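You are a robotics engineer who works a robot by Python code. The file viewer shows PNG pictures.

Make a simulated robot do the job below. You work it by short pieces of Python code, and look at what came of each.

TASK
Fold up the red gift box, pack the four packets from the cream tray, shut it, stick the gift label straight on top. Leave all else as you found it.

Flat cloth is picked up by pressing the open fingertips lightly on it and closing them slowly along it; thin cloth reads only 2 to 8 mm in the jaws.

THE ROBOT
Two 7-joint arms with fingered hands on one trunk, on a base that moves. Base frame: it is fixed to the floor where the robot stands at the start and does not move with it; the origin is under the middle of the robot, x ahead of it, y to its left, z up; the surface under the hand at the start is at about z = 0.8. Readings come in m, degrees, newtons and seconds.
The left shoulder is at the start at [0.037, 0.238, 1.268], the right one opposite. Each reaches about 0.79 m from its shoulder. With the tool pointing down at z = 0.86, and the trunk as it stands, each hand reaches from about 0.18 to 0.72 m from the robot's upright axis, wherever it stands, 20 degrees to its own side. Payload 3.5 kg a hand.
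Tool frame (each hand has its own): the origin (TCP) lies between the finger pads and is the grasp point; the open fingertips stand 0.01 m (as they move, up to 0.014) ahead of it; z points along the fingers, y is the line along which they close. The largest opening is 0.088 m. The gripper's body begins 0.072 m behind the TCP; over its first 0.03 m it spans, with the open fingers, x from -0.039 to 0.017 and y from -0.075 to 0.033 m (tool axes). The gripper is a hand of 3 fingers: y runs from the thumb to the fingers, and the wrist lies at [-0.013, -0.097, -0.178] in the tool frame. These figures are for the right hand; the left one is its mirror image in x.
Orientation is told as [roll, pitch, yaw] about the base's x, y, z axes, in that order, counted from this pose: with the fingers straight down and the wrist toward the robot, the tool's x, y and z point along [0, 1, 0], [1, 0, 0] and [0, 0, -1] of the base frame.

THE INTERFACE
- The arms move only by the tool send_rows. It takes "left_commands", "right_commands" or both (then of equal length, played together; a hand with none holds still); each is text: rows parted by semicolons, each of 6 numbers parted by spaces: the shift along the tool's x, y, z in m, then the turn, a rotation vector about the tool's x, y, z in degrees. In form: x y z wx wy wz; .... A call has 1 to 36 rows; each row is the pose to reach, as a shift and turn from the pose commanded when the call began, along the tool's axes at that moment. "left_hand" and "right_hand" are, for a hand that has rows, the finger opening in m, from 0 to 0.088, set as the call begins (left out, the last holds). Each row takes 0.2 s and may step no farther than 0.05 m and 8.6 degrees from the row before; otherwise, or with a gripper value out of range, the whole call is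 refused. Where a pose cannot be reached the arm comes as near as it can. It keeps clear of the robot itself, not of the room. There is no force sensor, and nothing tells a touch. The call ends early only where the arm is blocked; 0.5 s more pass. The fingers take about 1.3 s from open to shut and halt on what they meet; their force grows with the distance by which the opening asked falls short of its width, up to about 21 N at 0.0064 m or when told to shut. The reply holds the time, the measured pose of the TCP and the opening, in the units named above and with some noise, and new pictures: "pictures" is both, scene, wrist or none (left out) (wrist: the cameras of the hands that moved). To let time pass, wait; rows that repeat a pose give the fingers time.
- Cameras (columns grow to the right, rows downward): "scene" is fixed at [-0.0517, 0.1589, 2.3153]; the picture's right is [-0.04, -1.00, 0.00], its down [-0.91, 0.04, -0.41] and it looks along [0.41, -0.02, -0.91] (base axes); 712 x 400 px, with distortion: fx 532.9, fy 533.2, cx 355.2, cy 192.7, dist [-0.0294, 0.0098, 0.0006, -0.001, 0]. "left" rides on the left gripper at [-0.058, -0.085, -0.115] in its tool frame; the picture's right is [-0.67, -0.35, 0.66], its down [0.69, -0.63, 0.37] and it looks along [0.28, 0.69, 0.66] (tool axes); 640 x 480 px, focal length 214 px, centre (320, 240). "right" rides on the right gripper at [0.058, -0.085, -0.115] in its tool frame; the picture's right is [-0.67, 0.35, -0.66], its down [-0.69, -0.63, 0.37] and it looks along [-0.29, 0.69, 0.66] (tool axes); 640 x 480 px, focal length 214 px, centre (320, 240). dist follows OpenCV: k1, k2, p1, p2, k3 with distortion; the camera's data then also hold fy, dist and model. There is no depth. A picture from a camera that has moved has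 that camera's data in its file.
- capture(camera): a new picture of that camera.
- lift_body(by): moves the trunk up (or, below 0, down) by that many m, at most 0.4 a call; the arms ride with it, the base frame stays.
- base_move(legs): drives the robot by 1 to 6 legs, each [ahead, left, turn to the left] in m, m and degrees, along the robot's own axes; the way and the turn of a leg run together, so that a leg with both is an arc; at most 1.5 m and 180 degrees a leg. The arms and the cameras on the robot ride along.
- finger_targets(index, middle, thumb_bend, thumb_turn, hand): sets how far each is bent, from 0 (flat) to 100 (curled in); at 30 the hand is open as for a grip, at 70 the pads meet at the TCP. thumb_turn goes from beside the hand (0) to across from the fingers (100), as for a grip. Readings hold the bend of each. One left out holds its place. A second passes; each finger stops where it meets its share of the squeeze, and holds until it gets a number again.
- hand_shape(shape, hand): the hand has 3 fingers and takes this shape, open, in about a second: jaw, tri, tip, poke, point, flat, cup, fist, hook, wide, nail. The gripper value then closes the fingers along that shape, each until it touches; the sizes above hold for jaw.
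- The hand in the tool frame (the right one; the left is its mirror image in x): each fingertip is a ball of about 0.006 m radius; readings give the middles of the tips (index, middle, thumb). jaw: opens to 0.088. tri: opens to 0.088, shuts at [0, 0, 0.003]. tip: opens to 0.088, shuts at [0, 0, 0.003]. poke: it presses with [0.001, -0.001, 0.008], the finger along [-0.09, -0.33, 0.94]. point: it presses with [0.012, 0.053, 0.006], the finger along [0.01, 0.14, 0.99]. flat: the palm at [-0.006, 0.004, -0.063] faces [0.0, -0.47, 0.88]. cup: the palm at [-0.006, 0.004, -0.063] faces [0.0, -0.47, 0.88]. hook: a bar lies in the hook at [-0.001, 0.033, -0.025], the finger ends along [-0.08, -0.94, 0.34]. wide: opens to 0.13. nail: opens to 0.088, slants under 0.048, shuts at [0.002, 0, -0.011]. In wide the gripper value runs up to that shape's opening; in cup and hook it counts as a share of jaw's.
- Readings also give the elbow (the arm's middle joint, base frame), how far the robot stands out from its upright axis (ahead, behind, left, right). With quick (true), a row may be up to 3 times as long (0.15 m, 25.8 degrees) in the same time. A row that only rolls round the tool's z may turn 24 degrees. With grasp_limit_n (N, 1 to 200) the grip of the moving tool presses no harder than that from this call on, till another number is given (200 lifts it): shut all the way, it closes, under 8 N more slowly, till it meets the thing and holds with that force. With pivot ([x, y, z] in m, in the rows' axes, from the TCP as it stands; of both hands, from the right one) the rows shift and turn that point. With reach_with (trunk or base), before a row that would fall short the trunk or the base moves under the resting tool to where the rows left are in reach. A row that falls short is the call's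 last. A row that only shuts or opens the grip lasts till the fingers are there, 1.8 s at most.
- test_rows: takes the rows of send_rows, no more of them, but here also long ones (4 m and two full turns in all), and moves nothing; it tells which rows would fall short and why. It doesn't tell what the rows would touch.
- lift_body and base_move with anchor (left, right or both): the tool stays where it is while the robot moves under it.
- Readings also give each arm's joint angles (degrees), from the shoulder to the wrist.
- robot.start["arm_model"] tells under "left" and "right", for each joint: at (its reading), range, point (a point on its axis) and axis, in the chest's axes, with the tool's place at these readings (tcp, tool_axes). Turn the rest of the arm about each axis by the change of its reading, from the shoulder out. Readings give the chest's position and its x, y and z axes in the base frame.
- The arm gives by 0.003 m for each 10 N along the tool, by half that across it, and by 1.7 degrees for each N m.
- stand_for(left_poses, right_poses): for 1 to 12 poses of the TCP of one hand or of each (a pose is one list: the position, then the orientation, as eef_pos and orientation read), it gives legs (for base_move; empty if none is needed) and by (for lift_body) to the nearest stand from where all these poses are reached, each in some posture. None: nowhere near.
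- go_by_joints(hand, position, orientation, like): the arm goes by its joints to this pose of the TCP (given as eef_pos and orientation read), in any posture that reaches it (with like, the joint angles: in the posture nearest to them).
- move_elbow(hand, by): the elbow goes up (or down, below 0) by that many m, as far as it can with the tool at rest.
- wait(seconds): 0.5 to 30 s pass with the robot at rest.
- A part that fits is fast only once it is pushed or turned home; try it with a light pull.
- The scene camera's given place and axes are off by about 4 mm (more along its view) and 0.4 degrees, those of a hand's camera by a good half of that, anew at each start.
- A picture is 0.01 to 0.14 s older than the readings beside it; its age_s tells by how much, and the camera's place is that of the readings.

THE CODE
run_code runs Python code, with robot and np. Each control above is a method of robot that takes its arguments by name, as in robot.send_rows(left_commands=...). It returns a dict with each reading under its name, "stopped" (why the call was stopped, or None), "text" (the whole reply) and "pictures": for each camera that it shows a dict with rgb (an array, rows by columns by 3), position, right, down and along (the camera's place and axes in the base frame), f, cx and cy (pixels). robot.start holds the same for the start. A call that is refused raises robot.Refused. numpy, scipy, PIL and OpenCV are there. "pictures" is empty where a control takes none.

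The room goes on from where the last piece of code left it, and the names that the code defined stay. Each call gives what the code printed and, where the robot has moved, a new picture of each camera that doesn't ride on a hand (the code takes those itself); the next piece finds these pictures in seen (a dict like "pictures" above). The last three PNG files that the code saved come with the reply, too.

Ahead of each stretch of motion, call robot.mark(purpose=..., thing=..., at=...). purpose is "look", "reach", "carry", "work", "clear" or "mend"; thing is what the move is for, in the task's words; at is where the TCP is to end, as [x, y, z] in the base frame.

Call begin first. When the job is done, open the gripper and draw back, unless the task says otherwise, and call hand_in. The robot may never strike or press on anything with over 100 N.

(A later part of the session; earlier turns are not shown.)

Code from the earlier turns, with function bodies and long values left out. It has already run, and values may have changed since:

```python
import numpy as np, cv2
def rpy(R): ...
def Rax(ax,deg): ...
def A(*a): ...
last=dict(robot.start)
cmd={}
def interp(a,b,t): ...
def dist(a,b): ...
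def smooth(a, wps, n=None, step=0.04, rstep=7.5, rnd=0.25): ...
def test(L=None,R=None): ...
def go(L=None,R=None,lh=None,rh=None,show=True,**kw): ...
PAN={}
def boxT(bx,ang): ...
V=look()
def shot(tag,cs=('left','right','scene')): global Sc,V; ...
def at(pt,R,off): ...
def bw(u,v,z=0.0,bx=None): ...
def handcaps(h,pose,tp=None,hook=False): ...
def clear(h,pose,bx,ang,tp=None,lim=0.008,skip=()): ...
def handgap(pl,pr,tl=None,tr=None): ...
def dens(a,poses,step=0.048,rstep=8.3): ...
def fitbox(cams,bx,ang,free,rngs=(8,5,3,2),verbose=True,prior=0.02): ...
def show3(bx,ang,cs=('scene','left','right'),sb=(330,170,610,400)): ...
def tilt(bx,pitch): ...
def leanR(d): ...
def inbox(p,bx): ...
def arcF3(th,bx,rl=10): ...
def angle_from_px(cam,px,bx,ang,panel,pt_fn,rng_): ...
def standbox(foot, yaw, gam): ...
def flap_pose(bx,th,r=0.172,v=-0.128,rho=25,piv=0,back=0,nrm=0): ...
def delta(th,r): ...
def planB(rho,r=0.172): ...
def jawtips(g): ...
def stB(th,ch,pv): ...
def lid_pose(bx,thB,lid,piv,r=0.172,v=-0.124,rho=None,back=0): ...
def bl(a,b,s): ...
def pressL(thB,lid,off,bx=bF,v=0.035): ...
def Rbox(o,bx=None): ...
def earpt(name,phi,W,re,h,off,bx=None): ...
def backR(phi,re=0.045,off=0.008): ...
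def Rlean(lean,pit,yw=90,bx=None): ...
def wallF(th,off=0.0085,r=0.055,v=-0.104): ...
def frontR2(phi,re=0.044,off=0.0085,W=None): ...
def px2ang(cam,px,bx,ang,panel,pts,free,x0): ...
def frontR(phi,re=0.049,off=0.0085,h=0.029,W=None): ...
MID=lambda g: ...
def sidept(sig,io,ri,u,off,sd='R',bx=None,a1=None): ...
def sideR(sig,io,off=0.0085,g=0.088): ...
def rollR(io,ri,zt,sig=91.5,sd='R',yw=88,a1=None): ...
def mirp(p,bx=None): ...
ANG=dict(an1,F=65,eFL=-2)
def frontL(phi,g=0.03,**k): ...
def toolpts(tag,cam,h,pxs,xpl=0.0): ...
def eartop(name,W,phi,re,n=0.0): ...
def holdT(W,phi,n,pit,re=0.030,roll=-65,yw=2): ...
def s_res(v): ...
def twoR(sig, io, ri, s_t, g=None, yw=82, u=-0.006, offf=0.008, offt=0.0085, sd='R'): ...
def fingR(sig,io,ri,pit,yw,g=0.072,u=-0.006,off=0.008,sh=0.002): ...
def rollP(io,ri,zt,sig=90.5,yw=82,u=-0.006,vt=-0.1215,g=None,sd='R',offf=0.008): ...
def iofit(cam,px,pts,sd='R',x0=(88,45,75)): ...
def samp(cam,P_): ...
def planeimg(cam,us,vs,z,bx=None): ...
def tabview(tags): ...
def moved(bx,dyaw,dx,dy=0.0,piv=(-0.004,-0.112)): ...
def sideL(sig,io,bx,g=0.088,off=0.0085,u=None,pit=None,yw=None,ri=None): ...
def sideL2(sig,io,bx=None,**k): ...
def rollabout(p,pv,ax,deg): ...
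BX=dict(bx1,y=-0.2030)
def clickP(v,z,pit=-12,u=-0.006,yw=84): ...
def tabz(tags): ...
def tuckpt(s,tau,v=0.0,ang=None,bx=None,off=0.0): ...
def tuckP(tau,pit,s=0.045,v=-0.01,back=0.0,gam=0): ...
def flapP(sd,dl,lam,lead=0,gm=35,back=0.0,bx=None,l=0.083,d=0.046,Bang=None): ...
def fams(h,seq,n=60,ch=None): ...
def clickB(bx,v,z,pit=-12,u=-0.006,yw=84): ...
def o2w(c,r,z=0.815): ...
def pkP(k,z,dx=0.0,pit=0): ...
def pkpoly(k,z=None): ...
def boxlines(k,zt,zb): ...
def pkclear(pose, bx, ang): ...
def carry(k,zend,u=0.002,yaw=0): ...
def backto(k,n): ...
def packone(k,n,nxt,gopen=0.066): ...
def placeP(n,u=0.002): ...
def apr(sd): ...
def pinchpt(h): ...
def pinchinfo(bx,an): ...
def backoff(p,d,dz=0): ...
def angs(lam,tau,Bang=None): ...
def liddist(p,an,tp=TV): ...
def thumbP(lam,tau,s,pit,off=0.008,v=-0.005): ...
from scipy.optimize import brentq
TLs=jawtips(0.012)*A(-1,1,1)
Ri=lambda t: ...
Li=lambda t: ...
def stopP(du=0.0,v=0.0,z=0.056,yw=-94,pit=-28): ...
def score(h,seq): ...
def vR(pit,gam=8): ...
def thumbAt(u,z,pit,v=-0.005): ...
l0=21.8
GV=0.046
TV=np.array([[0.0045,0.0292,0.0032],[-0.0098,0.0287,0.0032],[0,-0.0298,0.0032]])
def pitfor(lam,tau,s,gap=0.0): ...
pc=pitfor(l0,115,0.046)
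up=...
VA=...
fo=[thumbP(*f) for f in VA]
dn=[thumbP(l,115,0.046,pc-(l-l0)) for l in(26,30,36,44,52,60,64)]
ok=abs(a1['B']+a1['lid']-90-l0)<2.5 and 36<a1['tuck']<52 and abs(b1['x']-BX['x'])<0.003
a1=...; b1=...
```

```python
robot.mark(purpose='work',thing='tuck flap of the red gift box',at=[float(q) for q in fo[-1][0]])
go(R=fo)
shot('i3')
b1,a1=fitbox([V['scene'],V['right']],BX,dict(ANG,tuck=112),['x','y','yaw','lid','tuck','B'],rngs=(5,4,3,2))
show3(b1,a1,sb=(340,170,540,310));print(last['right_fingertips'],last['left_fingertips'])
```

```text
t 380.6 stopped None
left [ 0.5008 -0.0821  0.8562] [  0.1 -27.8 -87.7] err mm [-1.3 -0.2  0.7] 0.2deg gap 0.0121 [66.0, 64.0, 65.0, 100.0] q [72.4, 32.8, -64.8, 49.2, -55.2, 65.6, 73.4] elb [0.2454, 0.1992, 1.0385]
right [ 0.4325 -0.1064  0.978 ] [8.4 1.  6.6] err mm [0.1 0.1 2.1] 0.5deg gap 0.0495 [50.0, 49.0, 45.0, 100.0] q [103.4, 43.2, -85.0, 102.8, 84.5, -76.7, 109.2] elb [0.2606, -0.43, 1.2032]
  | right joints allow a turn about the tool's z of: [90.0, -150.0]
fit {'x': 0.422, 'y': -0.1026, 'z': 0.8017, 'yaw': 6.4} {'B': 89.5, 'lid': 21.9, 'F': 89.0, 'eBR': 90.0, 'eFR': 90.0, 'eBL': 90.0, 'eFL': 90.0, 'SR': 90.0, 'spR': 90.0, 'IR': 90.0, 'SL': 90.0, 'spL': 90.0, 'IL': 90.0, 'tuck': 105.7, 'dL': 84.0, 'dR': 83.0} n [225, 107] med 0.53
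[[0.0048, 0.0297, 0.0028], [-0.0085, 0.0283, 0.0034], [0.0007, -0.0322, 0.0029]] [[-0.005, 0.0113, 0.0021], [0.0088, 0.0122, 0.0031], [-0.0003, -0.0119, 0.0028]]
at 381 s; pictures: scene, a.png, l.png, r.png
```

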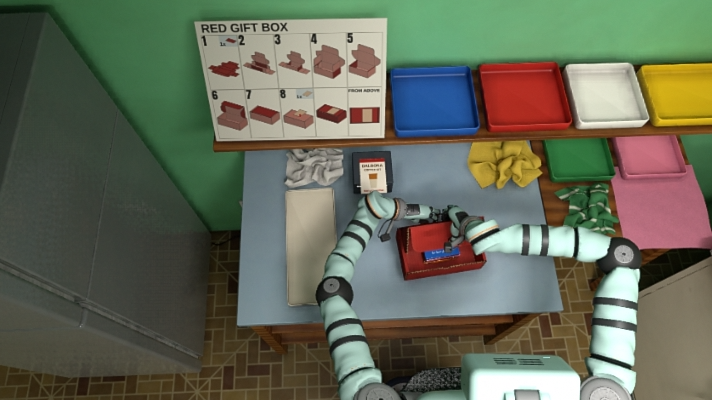

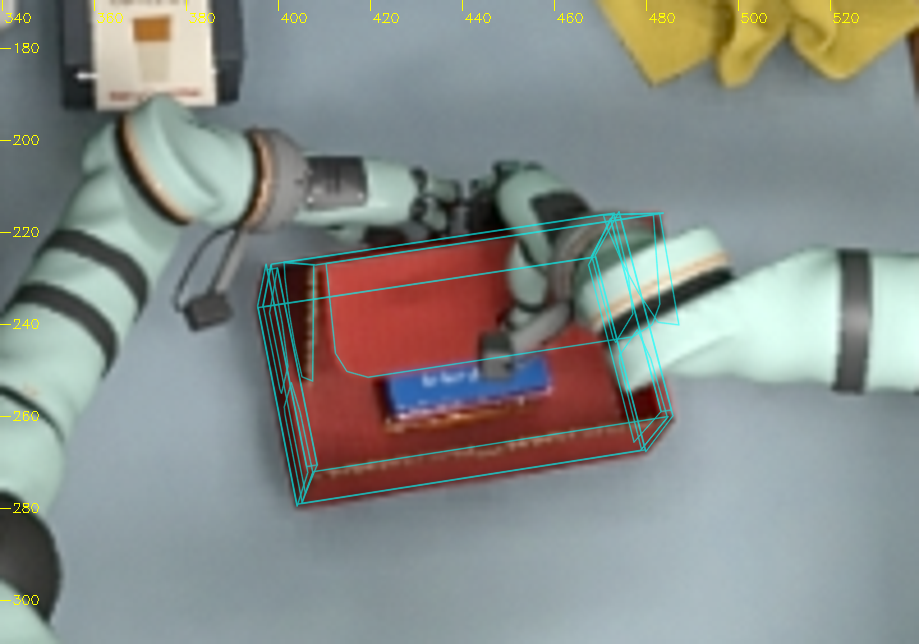

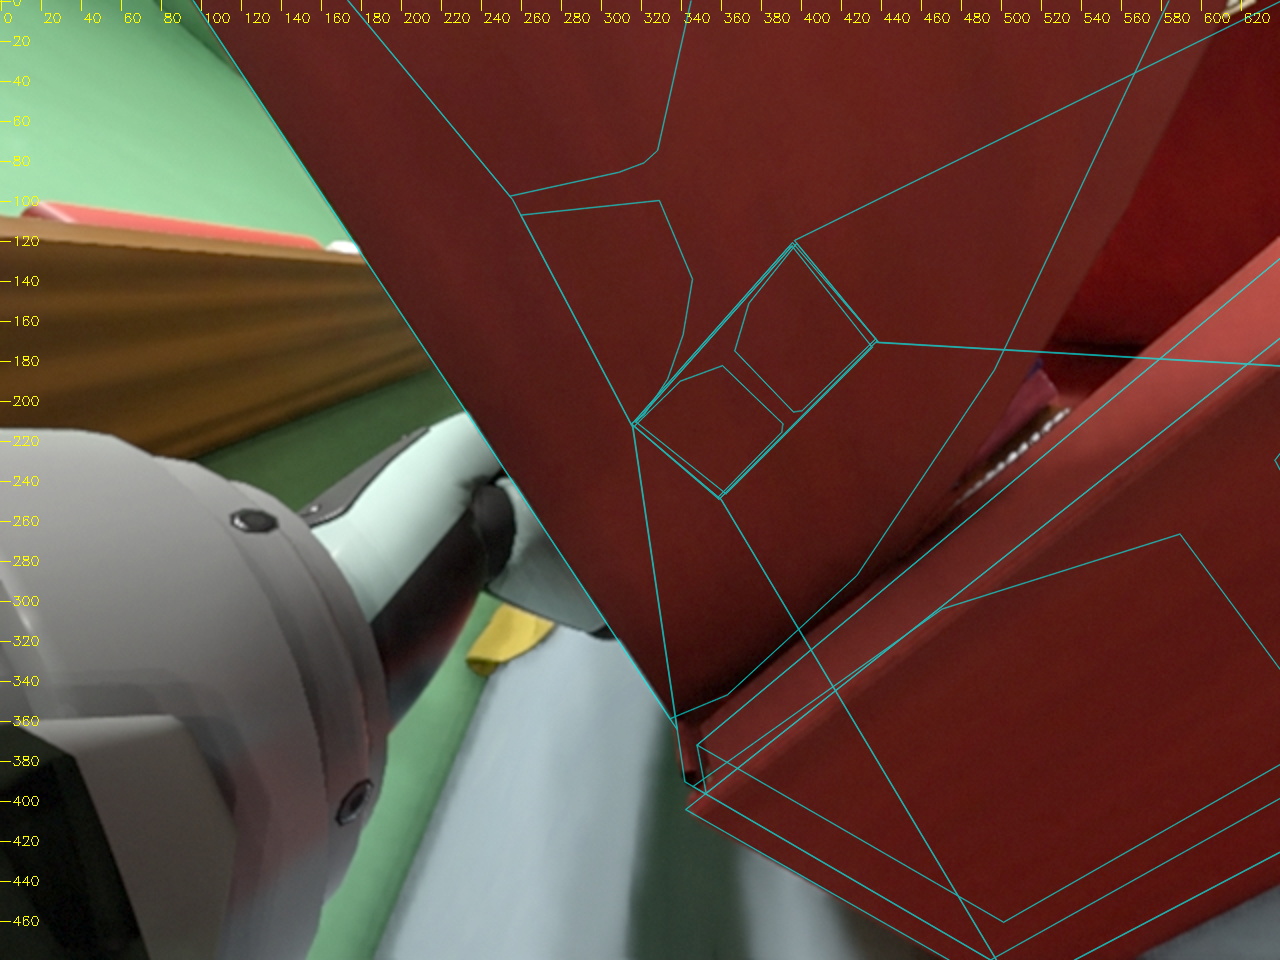

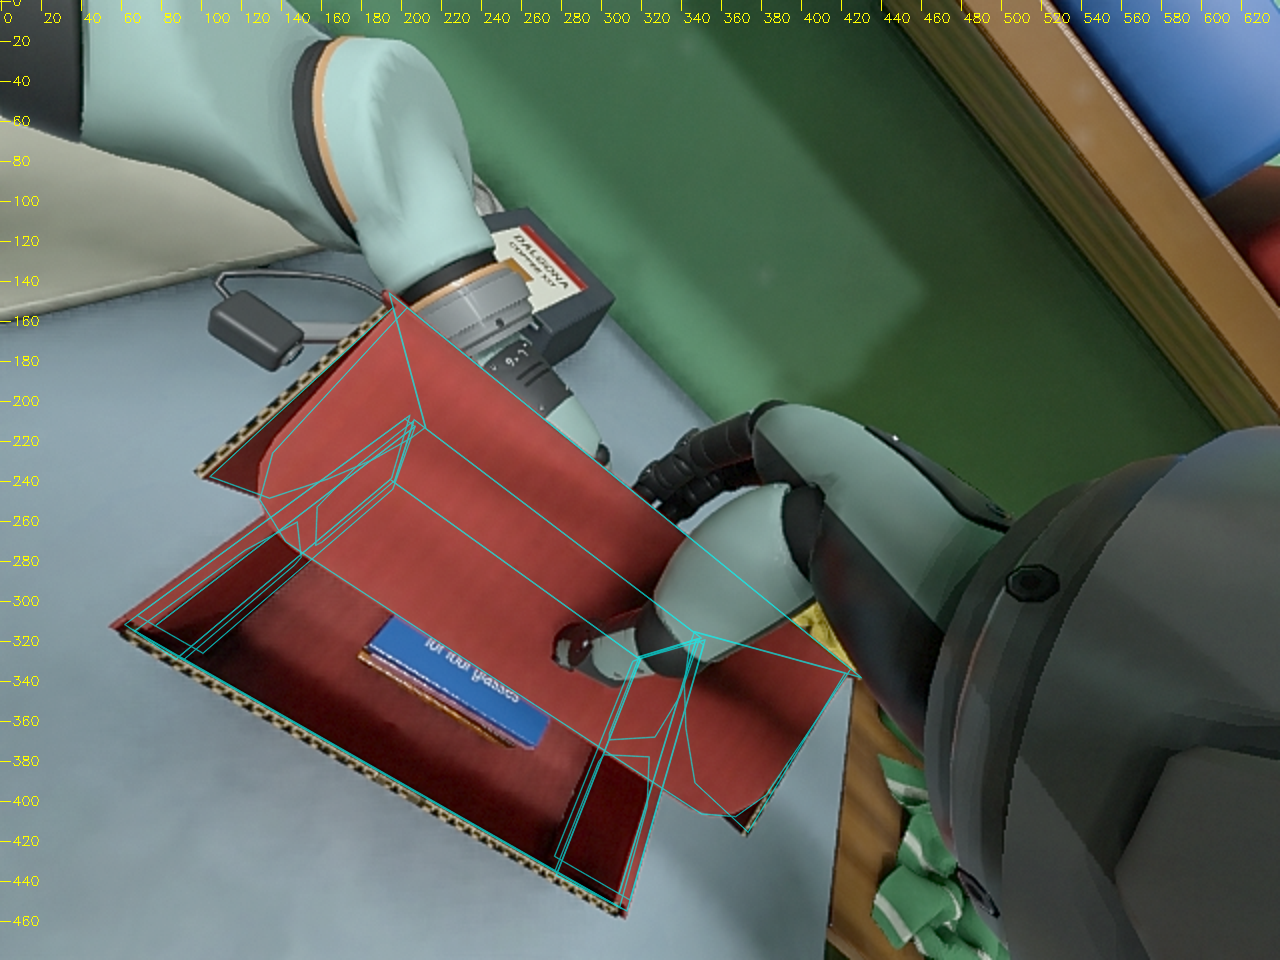

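```python
GV=0.040;TV=np.array([[0.0048,0.0266,0.003],[-0.009,0.0255,0.0034],[0,-0.0268,0.0032]])
tc=122
pc=pitfor(l0,tc,0.046,-0.0015);print(pc,liddist(thumbP(l0,tc,0.046,pc),angs(l0,tc),TV))
VP=lambda l:thumbP(l,tc,0.046,pc-(l-l0))
Rp=[VP(l) for l in(22.5,25,27.5,30)]
print([np.round(dist(a,b),4) for a,b in zip([cmd['right']]+Rp,Rp)],test(None,Rp).split('\n')[0])
robot.mark(purpose='work',thing='lid of the red gift box',at=[float(q) for q in Rp[-1][0]])
go(R=Rp,rh=GV,grasp_limit_n=200)
shot('i4')
for l_ in(23,29):
    b1,a1=fitbox([V['scene'],V['right']],dict(BX,x=0.42),angs(l_,112),['x','y','yaw','pitch','lid','tuck','B'],rngs=(5,4,3,2))
show3(b1,a1,sb=(340,170,540,310));print(last['right_fingertips'],last['left_fingertips'])
```

```text
-3.6618904069539977 (np.float64(-0.0015000000000000274), np.float64(0.09574813061623874))
[array([0.0029, 5.2768]), array([0.0048, 2.5   ]), array([0.0048, 2.5   ]), array([0.0048, 2.5   ])] every row is in reach
t 381.9 stopped None
left [ 0.5011 -0.0823  0.856 ] [  0.1 -27.8 -87.7] err mm [-1.  -0.4  0.5] 0.2deg gap 0.0122 [66.0, 64.0, 65.0, 100.0] q [72.3, 32.3, -64.9, 48.4, -55.1, 65.9, 72.8] elb [0.249, 0.1978, 1.0412]
right [ 0.422  -0.1061  0.9675] [  7.9 -11.9   6.2] err mm [2.  1.7 2.6] 0.2deg gap 0.0437 [50.0, 50.0, 52.0, 100.0] q [100.8, 43.7, -88.1, 113.4, 64.7, -81.7, 125.9] elb [0.26, -0.4339, 1.1957]
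  | right joints allow a turn about the tool's z of: [40.0, -50.0]
fit {'x': 0.4125, 'y': -0.1029, 'z': 0.8017, 'yaw': 6.5, 'pitch': 1.2} {'B': 89.3, 'lid': 23.9, 'F': 89.0, 'eBR': 90.0, 'eFR': 90.0, 'eBL': 90.0, 'eFL': 90.0, 'SR': 90.0, 'spR': 90.0, 'IR': 90.0, 'SL': 90.0, 'spL': 90.0, 'IL': 90.0, 'tuck': 55.1, 'dL': 82.5, 'dR': 82.5} n [237, 132] med 0.27
fit {'x': 0.4125, 'y': -0.103, 'z': 0.8017, 'yaw': 6.5, 'pitch': 1.2} {'B': 89.3, 'lid': 23.9, 'F': 89.0, 'eBR': 90.0, 'eFR': 90.0, 'eBL': 90.0, 'eFL': 90.0, 'SR': 90.0, 'spR': 90.0, 'IR': 90.0, 'SL': 90.0, 'spL': 90.0, 'IL': 90.0, 'tuck': 77.0, 'dL': 85.8, 'dR': 85.8} n [233, 134] med 0.27
[[0.0048, 0.0274, 0.0031], [-0.0085, 0.0283, 0.0034], [-0.0002, -0.027, 0.0036]] [[-0.005, 0.0113, 0.0021], [0.0088, 0.0122, 0.0031], [-0.0003, -0.0119, 0.0028]]
at 382 s; pictures: scene, a.png, l.png, r.png
```

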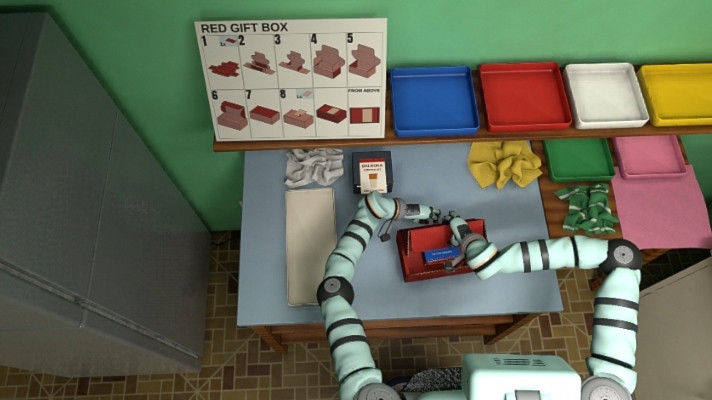

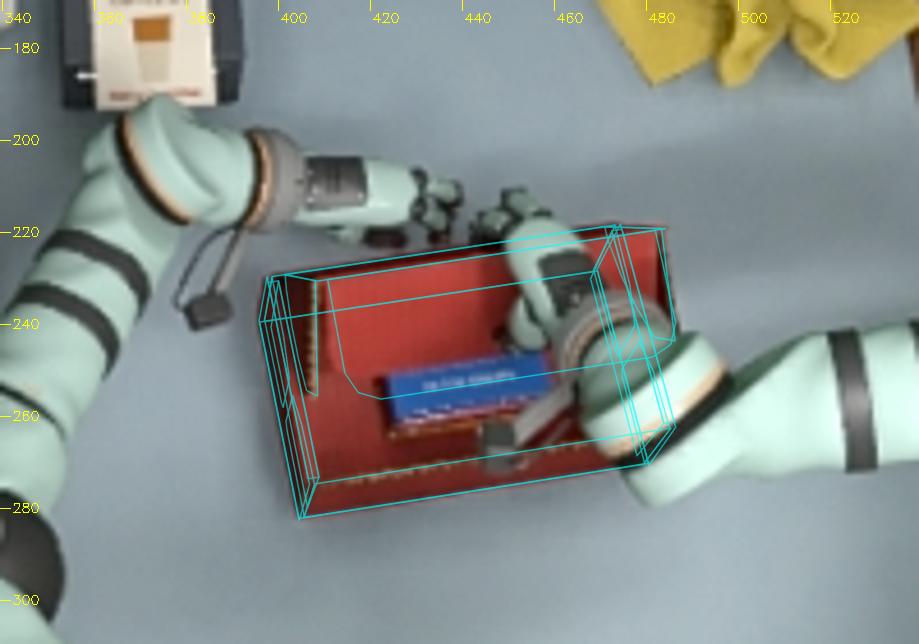

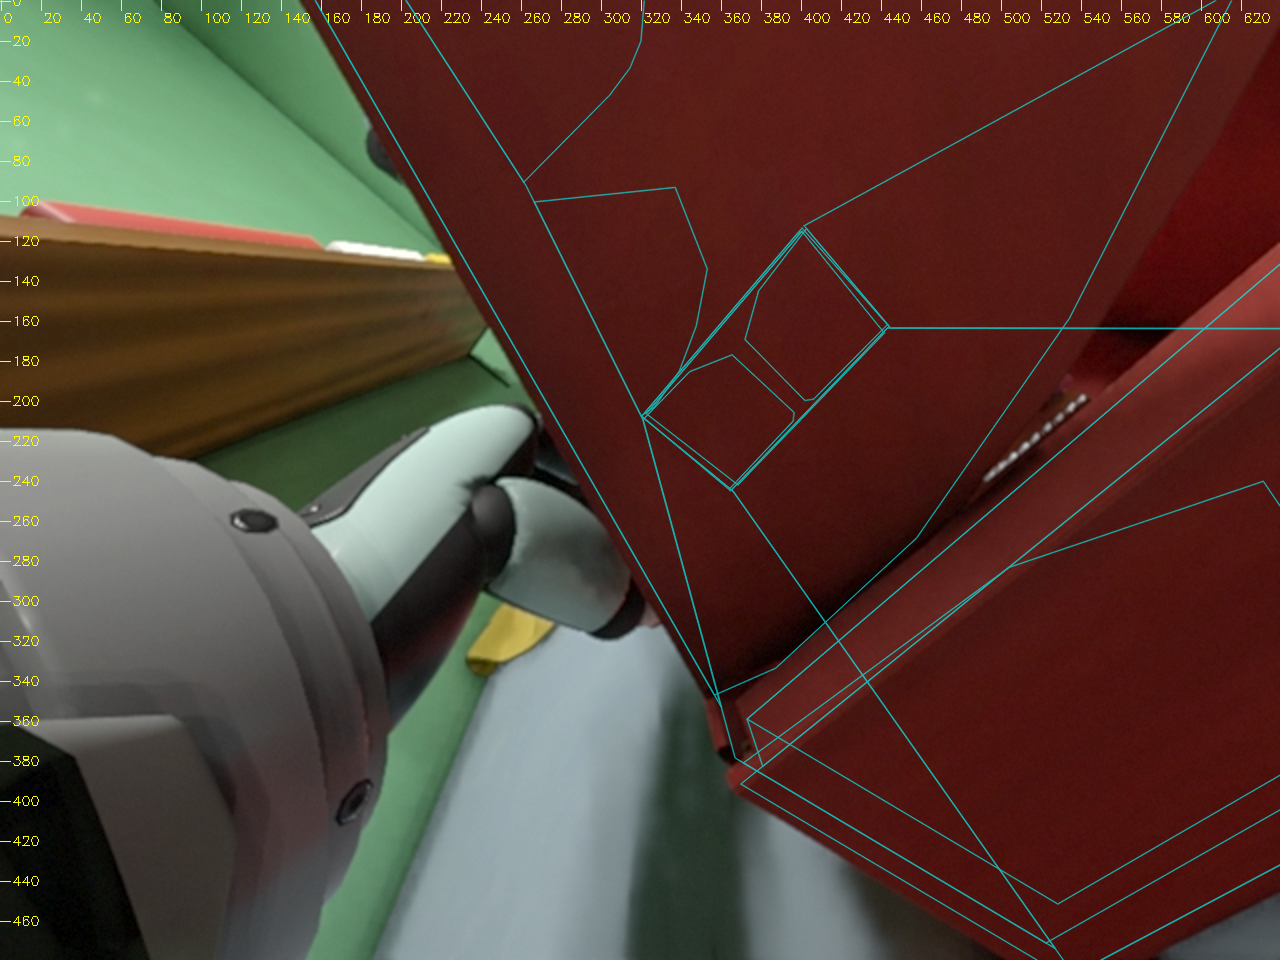

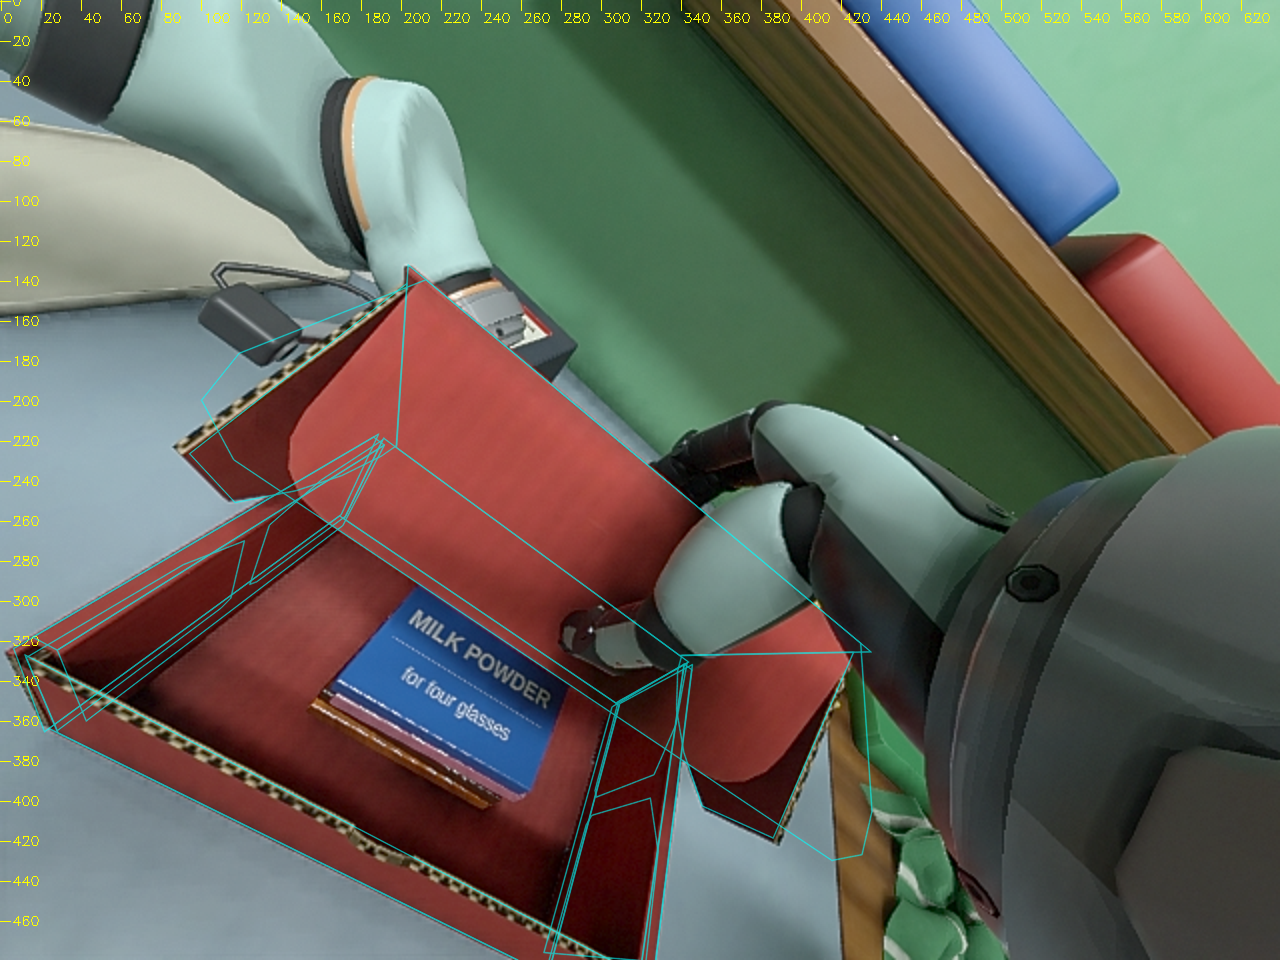

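```python
b1,a1=fitbox([V['scene'],V['right']],dict(BX,x=0.4125),dict(angs(23,119),B=89.5),['x','y','yaw','lid','B'],rngs=(2,1.5))
BX.update(x=float(b1['x']),y=float(b1['y']),yaw=float(b1['yaw']));ANG.update(B=89.3,lid=23.2,tuck=55,dL=83.5,dR=83.5)
l0=22.5
GS=0.044;TS_=np.array([[0.0048,0.0283,0.003],[-0.009,0.0278,0.0033],[0,-0.0287,0.003]])
def angs2(lam,tau,dl): return dict(ANG,lid=lam+90-ANG['B'],tuck=tau,dL=dl,dR=dl)
def sideV(sd,lam,dl,gap=0.0,psi=40,l=0.080,d=0.040,back=0.0,piv=0.0):
    s_=1 if sd=='L' else -1;tp=TS_*A(-s_,1,1)
    Rl,tl=boxT(BX,angs2(lam,55,dl))['lid'];el=Rl[:,0];vv=Rl[:,1]*s_;ni=Rl[:,2]
    ed=lambda a:np.cos(np.radians(a))*vv+np.sin(np.radians(a))*ni
    th=Rl@A(0.1445+l,s_*0.1025,0)+tl+d*ed(dl)-0.008*ed(dl+90)
    def pose(a):
        yt=-np.sin(np.radians(a))*vv-np.cos(np.radians(a))*ni;z0=-np.cos(np.radians(a))*vv+np.sin(np.radians(a))*ni
        zt=np.cos(np.radians(psi))*z0-np.sin(np.radians(psi))*el
        return at(th,np.c_[np.cross(yt,zt),yt,zt],tp[2])
    fd=lambda p:min(-(Rl.T@(p[0]+p[1]@t-tl))[2] for t in tp[:2])-0.0075
    a=brentq(lambda a:fd(pose(a))-gap,3,70);p=pose(a)
    if piv:
        fm=p[0]+p[1]@(tp[0]+tp[1])/2;cands=[rollabout(p,fm,el,sg*piv) for sg in(1,-1)]
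        p=max(cands,key=lambda c:(c[0]+c[1]@tp[2])@vv)
    return (p[0]-p[1][:,2]*back,p[1])
for sd,h in(('L','left'),('R','right')):
    tp=TS_*A(-1 if sd=='L' else 1,1,1)
    for lam,dl,kw_ in[(l0,83.5,dict(gap=0.002,back=0.025)),(l0,83.5,dict(gap=0.002)),(l0,100,dict(gap=0.001)),(44,100,{}),(44,100,dict(piv=14))]:
        p=sideV(sd,lam,dl,**kw_);an=angs2(lam,55,dl if 'piv' not in kw_ else 88)
        print(sd,lam,dl,np.round(rpy(p[1])),[inbox(p[0]+p[1]@t,BX).round(3).tolist() for t in tp],clear(h,p,BX,an,tp,0.012),np.round(dist(cmd[h],p),2))
    print([(n,b.round(3)) for n,a,b,r in handcaps(h,sideV(sd,l0,90)) if n in('wrist','cam')])
```

```text
fit {'x': 0.4127, 'y': -0.1028, 'z': 0.8017, 'yaw': 6.5} {'B': 88.4, 'lid': 24.1, 'F': 89.0, 'eBR': 90.0, 'eFR': 90.0, 'eBL': 90.0, 'eFL': 90.0, 'SR': 90.0, 'spR': 90.0, 'IR': 90.0, 'SL': 90.0, 'spL': 90.0, 'IL': 90.0, 'tuck': 119.0, 'dL': 82.5, 'dR': 82.5} n [209, 97] med 0.21
L 22.5 83.5 [-39. -20. -25.] [[0.047, 0.101, 0.177], [0.054, 0.109, 0.169], [0.003, 0.132, 0.155]] index3/dL:12 index3/lid:12 [ 0.17 58.65]
L 22.5 83.5 [-39. -20. -25.] [[0.044, 0.085, 0.159], [0.052, 0.092, 0.15], [0.001, 0.115, 0.137]] thumb3/dL:0 index3/lid:2 middle3/lid:6 middle3/dL:9 [ 0.15 58.65]
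L 22.5 100 [-39. -20. -23.] [[0.043, 0.075, 0.159], [0.051, 0.083, 0.15], [-0.001, 0.103, 0.136]] thumb3/dL:0 index3/lid:1 middle3/lid:5 [ 0.14 60.08]
L 44 100 [-25. -37. -31.] [[0.015, 0.073, 0.143], [0.025, 0.081, 0.138], [-0.017, 0.103, 0.107]] index3/lid:0 thumb3/dL:0 middle3/lid:4 [ 0.14 48.17]
L 44 100 [-17. -30. -46.] [[0.014, 0.074, 0.143], [0.026, 0.08, 0.139], [-0.012, 0.115, 0.113]] index3/lid:-1 thumb3/dL:3 middle3/lid:5 [ 0.14 36.45]
[('wrist', array([0.35 , 0.174, 1.048])), ('cam', array([0.299, 0.094, 1.058]))]
R 22.5 83.5 [ 39. -20.  37.] [[0.047, -0.101, 0.177], [0.054, -0.109, 0.169], [0.003, -0.132, 0.155]] index3/dR:12 index3/lid:12 [ 0.12 49.55]
R 22.5 83.5 [ 39. -20.  37.] [[0.044, -0.085, 0.159], [0.052, -0.092, 0.15], [0.001, -0.115, 0.137]] thumb3/dR:0 index3/lid:2 middle3/lid:6 middle3/dR:9 [ 0.1  49.55]
R 22.5 100 [ 39. -20.  36.] [[0.043, -0.075, 0.159], [0.051, -0.083, 0.15], [-0.001, -0.103, 0.136]] thumb3/dR:0 index3/lid:1 middle3/lid:5 [ 0.09 48.7 ]
R 44 100 [ 25. -37.  44.] [[0.015, -0.073, 0.143], [0.025, -0.081, 0.138], [-0.017, -0.103, 0.107]] index3/lid:0 thumb3/dR:0 middle3/lid:4 [ 0.09 53.52]
R 44 100 [ 17. -30.  59.] [[0.014, -0.074, 0.143], [0.026, -0.08, 0.139], [-0.012, -0.115, 0.113]] index3/lid:-1 thumb3/dR:3 middle3/lid:5 [ 0.1 59. ]
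[('wrist', array([ 0.414, -0.387,  1.048])), ('cam', array([ 0.346, -0.32 ,  1.058]))]
at 382 s; pictures: none, as the robot has not moved
```

```python
print(GS,TS_,TV,GV,tc,pc,l0,BX,ANG)
for k,v in PAN.items(): print(k,v[0],v[1],v[2],np.round(v[3][:,:2],4).tolist())
shot('j0');show3(None,ANG,sb=(340,150,560,310))
```

```text
0.044 [[ 0.0048  0.0283  0.003 ]
 [-0.009   0.0278  0.0033]
 [ 0.     -0.0287  0.003 ]] [[ 0.0048  0.0266  0.003 ]
 [-0.009   0.0255  0.0034]
 [ 0.     -0.0268  0.0032]] 0.04 122 -3.6618904069539977 22.5 {'x': 0.4126741378610817, 'y': -0.10276716802481718, 'z': 0.8017, 'yaw': 6.491118032082468} {'B': 89.3, 'lid': 23.2, 'F': 89, 'eBR': 90, 'eFR': 90, 'eBL': 90, 'eFL': 90, 'SR': 90, 'spR': 90, 'IR': 90, 'SL': 90, 'spL': 90, 'IL': 90, 'tuck': 55, 'dL': 83.5, 'dR': 83.5}
base None [0. 0. 0.] [1. 0. 0.] [[-0.0665, -0.1135], [0.0665, -0.1135], [0.0665, 0.1135], [-0.0665, 0.1135]]
F base [-0.0665  0.      0.    ] [0. 1. 0.] [[-0.0665, -0.1103], [-0.0665, 0.1103], [-0.145, 0.1103], [-0.145, -0.1103]]
B base [0.0665 0.     0.    ] [ 0. -1.  0.] [[0.0665, -0.1103], [0.1445, -0.1103], [0.1445, 0.1103], [0.0665, 0.1103]]
lid B [0.1445 0.     0.    ] [ 0. -1.  0.] [[0.1445, -0.1025], [0.2755, -0.1025], [0.2755, 0.1025], [0.1445, 0.1025]]
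tuck lid [0.2755 0.     0.    ] [ 0. -1.  0.] [[0.2755, -0.0965], [0.33, -0.0965], [0.342, -0.091], [0.3475, -0.079], [0.3475, 0.079], [0.342, 0.091], [0.33, 0.0965], [0.2755, 0.0965]]
eFL F [0.     0.1103 0.    ] [1. 0. 0.] [[-0.0695, 0.1103], [-0.0695, 0.168], [-0.073, 0.1722], [-0.127, 0.1722], [-0.14, 0.149], [-0.143, 0.1103]]
eBL B [0.     0.1103 0.    ] [1. 0. 0.] [[0.0695, 0.1103], [0.0695, 0.168], [0.073, 0.1722], [0.127, 0.1722], [0.14, 0.149], [0.143, 0.1103]]
dL lid [0.     0.1025 0.    ] [1. 0. 0.] [[0.147, 0.1025], [0.148, 0.112], [0.16, 0.134], [0.178, 0.153], [0.202, 0.1705], [0.244, 0.1705], [0.268, 0.1025]]
SL base [0.     0.1135 0.    ] [1. 0. 0.] [[-0.0677, 0.1135], [0.0677, 0.1135], [0.0677, 0.1915], [-0.0677, 0.1915]]
spL SL [0.     0.1915 0.    ] [1. 0. 0.] [[-0.064, 0.1915], [0.064, 0.1915], [0.064, 0.198], [-0.064, 0.198]]
IL spL [0.    0.198 0.   ] [1. 0. 0.] [[-0.064, 0.198], [0.064, 0.198], [0.061, 0.2738], [-0.061, 0.2738]]
eFR F [ 0.     -0.1103  0.    ] [-1.  0.  0.] [[-0.143, -0.1103], [-0.14, -0.149], [-0.127, -0.1722], [-0.073, -0.1722], [-0.0695, -0.168], [-0.0695, -0.1103]]
eBR B [ 0.     -0.1103  0.    ] [-1.  0.  0.] [[0.143, -0.1103], [0.14, -0.149], [0.127, -0.1722], [0.073, -0.1722], [0.0695, -0.168], [0.0695, -0.1103]]
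dR lid [ 0.     -0.1025  0.    ] [-1.  0.  0.] [[0.268, -0.1025], [0.244, -0.1705], [0.202, -0.1705], [0.178, -0.153], [0.16, -0.134], [0.148, -0.112], [0.147, -0.1025]]
SR base [ 0.     -0.1135  0.    ] [-1.  0.  0.] [[-0.0677, -0.1915], [0.0677, -0.1915], [0.0677, -0.1135], [-0.0677, -0.1135]]
spR SR [ 0.     -0.1915  0.    ] [-1.  0.  0.] [[-0.064, -0.198], [0.064, -0.198], [0.064, -0.1915], [-0.064, -0.1915]]
IR spR [ 0.    -0.198  0.   ] [-1.  0.  0.] [[-0.061, -0.2738], [0.061, -0.2738], [0.064, -0.198], [-0.064, -0.198]]
at 382 s; pictures: a.png, l.png, r.png
```

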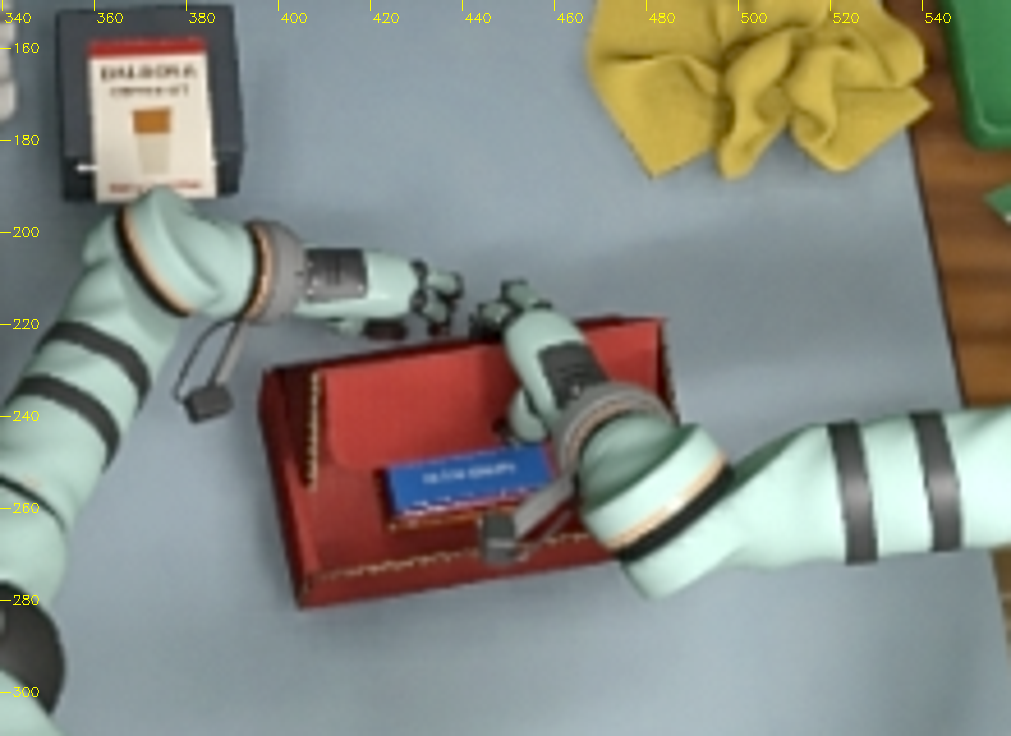

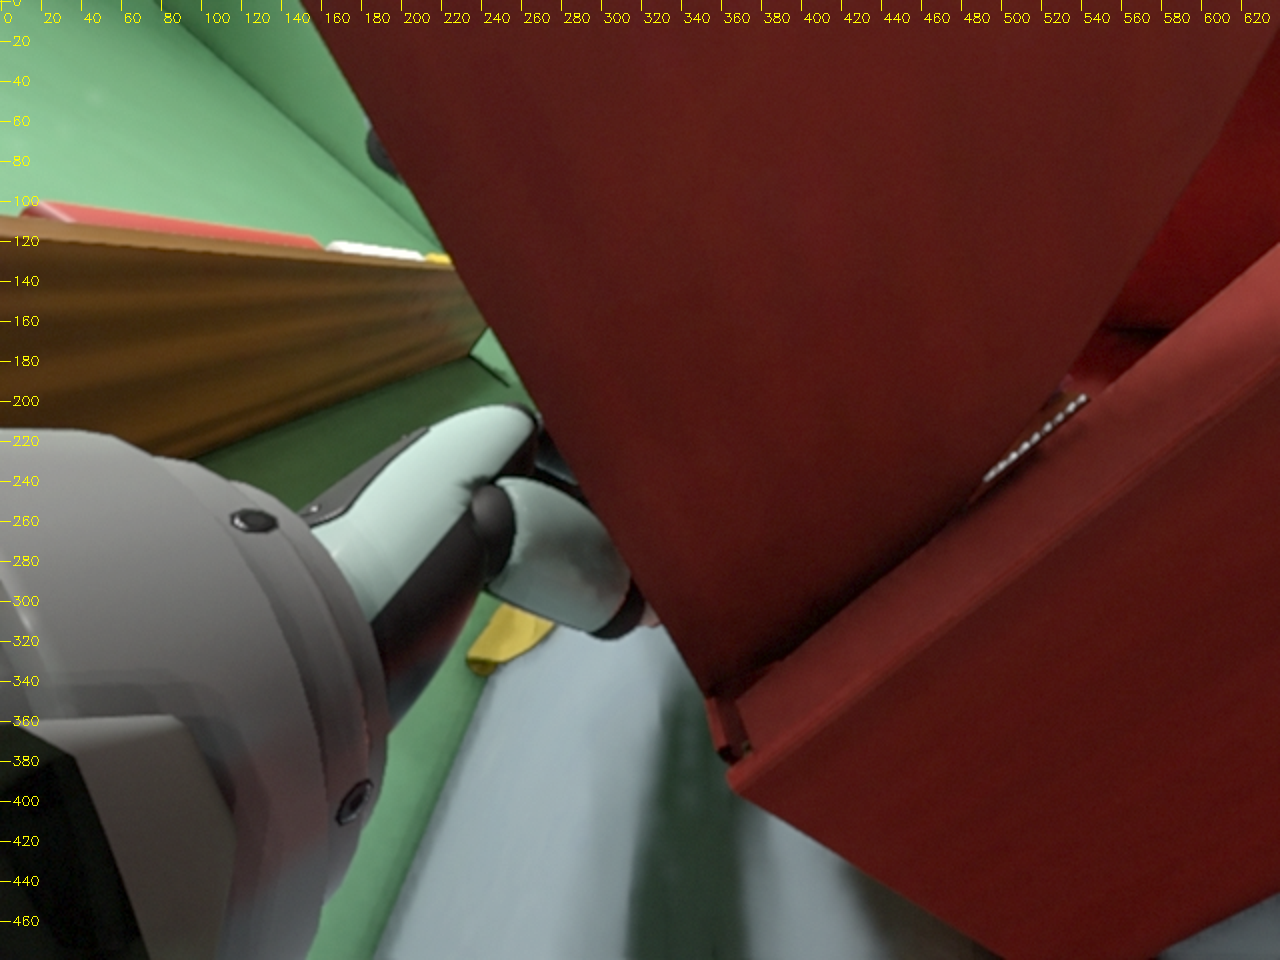

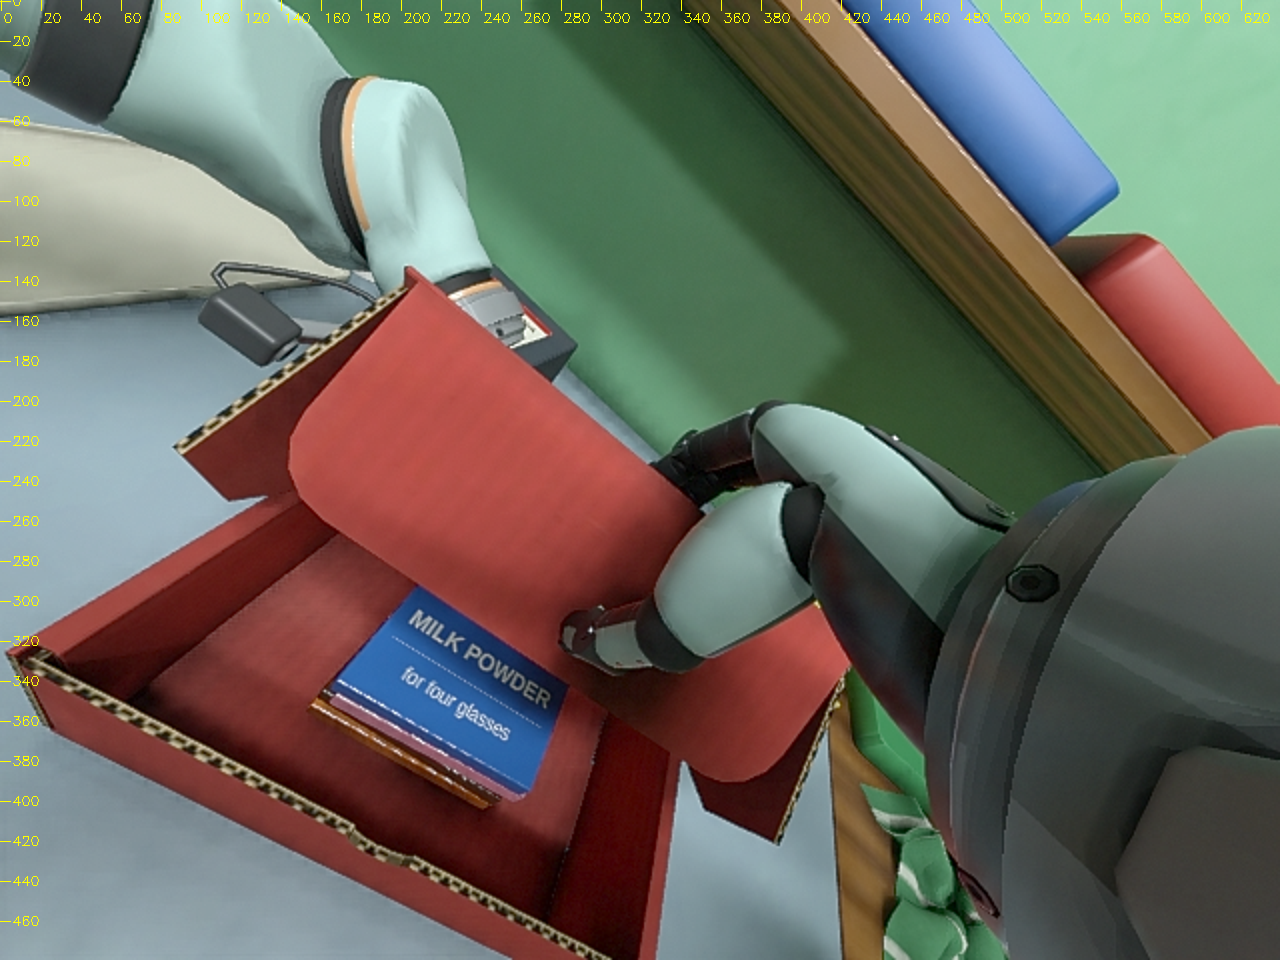

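```python
for sd,h in(('L','left'),('R','right')):
    tp=TS_*A(-1 if sd=='L' else 1,1,1)
    for lam,dl,gap,back in((22.5,83.5,0.002,0.025),(22.5,83.5,0.002,0),(22.5,100,0.0,0),(33,100,0,0),(44,100,0,0)):
        p=sideV(sd,lam,dl,gap,back=back)
        print(sd,lam,dl,back,inbox(p[0],BX).round(3),np.round(rpy(Rax('z',-BX['yaw'])@p[1]),0),'tips',[inbox(p[0]+p[1]@t,BX).round(3).tolist() for t in tp],clear(h,p,BX,angs2(lam,55,dl),tp))
print(last['left_fingertips'],last['right_fingertips'])
```

```text
L 22.5 83.5 0.025 [0.027 0.12  0.167] [-39. -20. -31.] tips [[0.047, 0.101, 0.177], [0.054, 0.109, 0.169], [0.003, 0.132, 0.155]] 
L 22.5 83.5 0 [0.024 0.103 0.149] [-39. -20. -31.] tips [[0.044, 0.085, 0.159], [0.052, 0.092, 0.15], [0.001, 0.115, 0.137]] thumb3/dL:0 index3/lid:2 middle3/lid:6
L 22.5 100 0 [0.023 0.091 0.148] [-39. -20. -31.] tips [[0.042, 0.073, 0.158], [0.05, 0.081, 0.15], [-0.001, 0.103, 0.136]] index3/lid:0 thumb3/dL:0 middle3/lid:4
L 33 100 0 [0.011 0.091 0.139] [-32. -28. -34.] tips [[0.028, 0.073, 0.152], [0.037, 0.081, 0.145], [-0.01, 0.103, 0.123]] index3/lid:0 thumb3/dL:0 middle3/lid:4
L 44 100 0 [0.    0.091 0.127] [-25. -37. -38.] tips [[0.015, 0.073, 0.143], [0.025, 0.081, 0.138], [-0.017, 0.103, 0.107]] index3/lid:0 thumb3/dL:0 middle3/lid:4
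R 22.5 83.5 0.025 [ 0.027 -0.12   0.167] [ 39. -20.  31.] tips [[0.047, -0.101, 0.177], [0.054, -0.109, 0.169], [0.003, -0.132, 0.155]] 
R 22.5 83.5 0 [ 0.024 -0.103  0.149] [ 39. -20.  31.] tips [[0.044, -0.085, 0.159], [0.052, -0.092, 0.15], [0.001, -0.115, 0.137]] thumb3/dR:0 index3/lid:2 middle3/lid:6
R 22.5 100 0 [ 0.023 -0.091  0.148] [ 39. -20.  31.] tips [[0.042, -0.073, 0.158], [0.05, -0.081, 0.15], [-0.001, -0.103, 0.136]] index3/lid:0 thumb3/dR:0 middle3/lid:4
R 33 100 0 [ 0.011 -0.091  0.139] [ 32. -28.  34.] tips [[0.028, -0.073, 0.152], [0.037, -0.081, 0.145], [-0.01, -0.103, 0.123]] index3/lid:0 thumb3/dR:0 middle3/lid:4
R 44 100 0 [ 0.    -0.091  0.127] [ 25. -37.  38.] tips [[0.015, -0.073, 0.143], [0.025, -0.081, 0.138], [-0.017, -0.103, 0.107]] index3/lid:0 thumb3/dR:0 middle3/lid:4
[[-0.005, 0.0113, 0.0021], [0.0088, 0.0122, 0.0031], [-0.0003, -0.0119, 0.0028]] [[0.0048, 0.0274, 0.0031], [-0.0085, 0.0283, 0.0034], [-0.0002, -0.027, 0.0036]]
at 382 s; pictures: none, as the robot has not moved
```

```python
TSL=TS_*A(-1,1,1)
pR1=sideV('R',22.5,83.5,0.003,back=0.0);pL1=sideV('L',22.5,83.5,0.003,back=0.0)
pR0=sideV('R',22.5,80,0.006,back=0.022);pL0=sideV('L',22.5,80,0.006,back=0.022)
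def mixR(a,b,t): return interp((np.zeros(3),a),(np.zeros(3),b),t)[1]
Ra=cmd['right'][1];Rb_=pR0[1]
rel=[]
for tau,t in((107,0.02),(88,0.08),(68,0.17),(50,0.28)):
    Rm=mixR(Ra,Rb_,t);rel.append(at(tuckpt(0.046,tau,-0.005-0.03*t,angs(22.5,tau),off=0.008),Rm,TS_[2]))
wr=[at(bw(-0.012,-0.06,0.243),mixR(Ra,Rb_,0.5),TS_[2]),at(bw(-0.002,-0.142,0.228),mixR(Ra,Rb_,0.85),TS_[2]),at(bw(0.002,-0.142,0.165),Rb_,TS_[2]),sideV('R',22.5,81,0.004,back=0.004)]
RR=dens(cmd['right'],rel)+smooth(rel[-1],wr,step=0.035)
La=cmd['left'][1];Lb=pL0[1]
wl=[at(bw(0.098,0.06,0.085),mixR(La,Lb,0.2),TSL[0]),at(bw(0.085,0.125,0.15),mixR(La,Lb,0.65),TSL[0]),pL0,sideV('L',22.5,81,0.004,back=0.004)]
LL=smooth(cmd['left'],wl,n=len(RR)-3,step=0.035)
LL=[cmd['left']]*3+LL
print(len(RR),len(LL),score('right',RR),score('left',LL))
taus=[107,88,68,55]+[55]*30
for i,(a,b) in enumerate(zip(LL,RR)):
    an=angs2(22.5,55 if i>=len(dens(cmd['right'],rel))-1 else 120,83.5)
    print(i,'L',inbox(a[0],BX).round(3),clear('left',a,BX,an,TSL),'| R',inbox(b[0],BX).round(3),clear('right',b,BX,an,TS_),'gap %.3f'%handgap(a,b,TSL,TS_)[0],np.round(dist(b,RR[i-1] if i else cmd['right']),3),np.round(dist(a,LL[i-1] if i else cmd['left']),3))
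print(test(LL,RR))
```

```text
12 12 (np.float64(0.16748552412731454), np.float64(26.39905659917966), np.float64(31.72822240909059), array([ 57,  57, -49,  92, 131, -39,  -3])) (np.float64(0.07908689082548764), np.float64(22.986972054210923), np.float64(14.325200664829016), array([ 75,  74, -82, 109, -27,   4, 149]))
0 L [0.091 0.011 0.054] index2/B:8 index2/lid:8 | R [ 0.004 -0.006  0.185] middle3/lid:2 index3/lid:3 gap 0.065 [0.022 0.934] [0. 0.]
1 L [0.091 0.011 0.054] index2/B:8 index2/lid:8 | R [-0.001 -0.007  0.199] index3/lid:3 index3/tuck:3 middle3/lid:3 middle3/tuck:3 gap 0.079 [0.016 2.803] [0. 0.]
2 L [0.091 0.011 0.054] index2/B:8 index2/lid:8 | R [-0.001 -0.009  0.216]  gap 0.093 [0.016 4.205] [0. 0.]
3 L [0.093 0.033 0.06 ]  | R [ 0.003 -0.011  0.23 ] thumb3/tuck:4 gap 0.107 [0.015 5.139] [0.024 3.862]
4 L [0.095 0.071 0.071]  | R [ 0.007 -0.027  0.238]  gap 0.133 [0.018 3.644] [0.039 7.248]
5 L [0.092 0.098 0.088]  | R [ 0.013 -0.055  0.248]  gap 0.163 [0.03  6.292] [0.033 8.433]
6 L [0.085 0.118 0.107]  | R [ 0.018 -0.085  0.248]  gap 0.192 [0.03  6.384] [0.028 8.433]
7 L [0.075 0.132 0.124]  | R [ 0.021 -0.114  0.241]  gap 0.222 [0.03  6.321] [0.024 8.433]
8 L [0.064 0.139 0.139]  | R [ 0.024 -0.133  0.219]  gap 0.235 [0.029 6.105] [0.02  8.433]
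9 L [0.048 0.135 0.152]  | R [ 0.026 -0.132  0.189]  gap 0.223 [0.03  3.533] [0.02  8.433]
10 L [0.03  0.123 0.161]  | R [ 0.026 -0.118  0.162]  gap 0.195 [0.03  2.953] [0.024 8.418]
11 L [0.026 0.109 0.152] thumb3/dL:5 index3/lid:6 | R [ 0.026 -0.109  0.152] thumb3/dR:5 index3/lid:6 gap 0.170 [0.014 1.486] [0.017 1.981]
every row is in reach
left fingertips at the last pose, as now bent (base frame): [[0.433, -0.001, 0.958], [0.44, 0.008, 0.95], [0.415, 0.01, 0.948]]
right fingertips at the last pose, as now bent (base frame): [[0.469, -0.188, 0.964], [0.478, -0.195, 0.956], [0.429, -0.22, 0.942]]
at 382 s; pictures: scene
```

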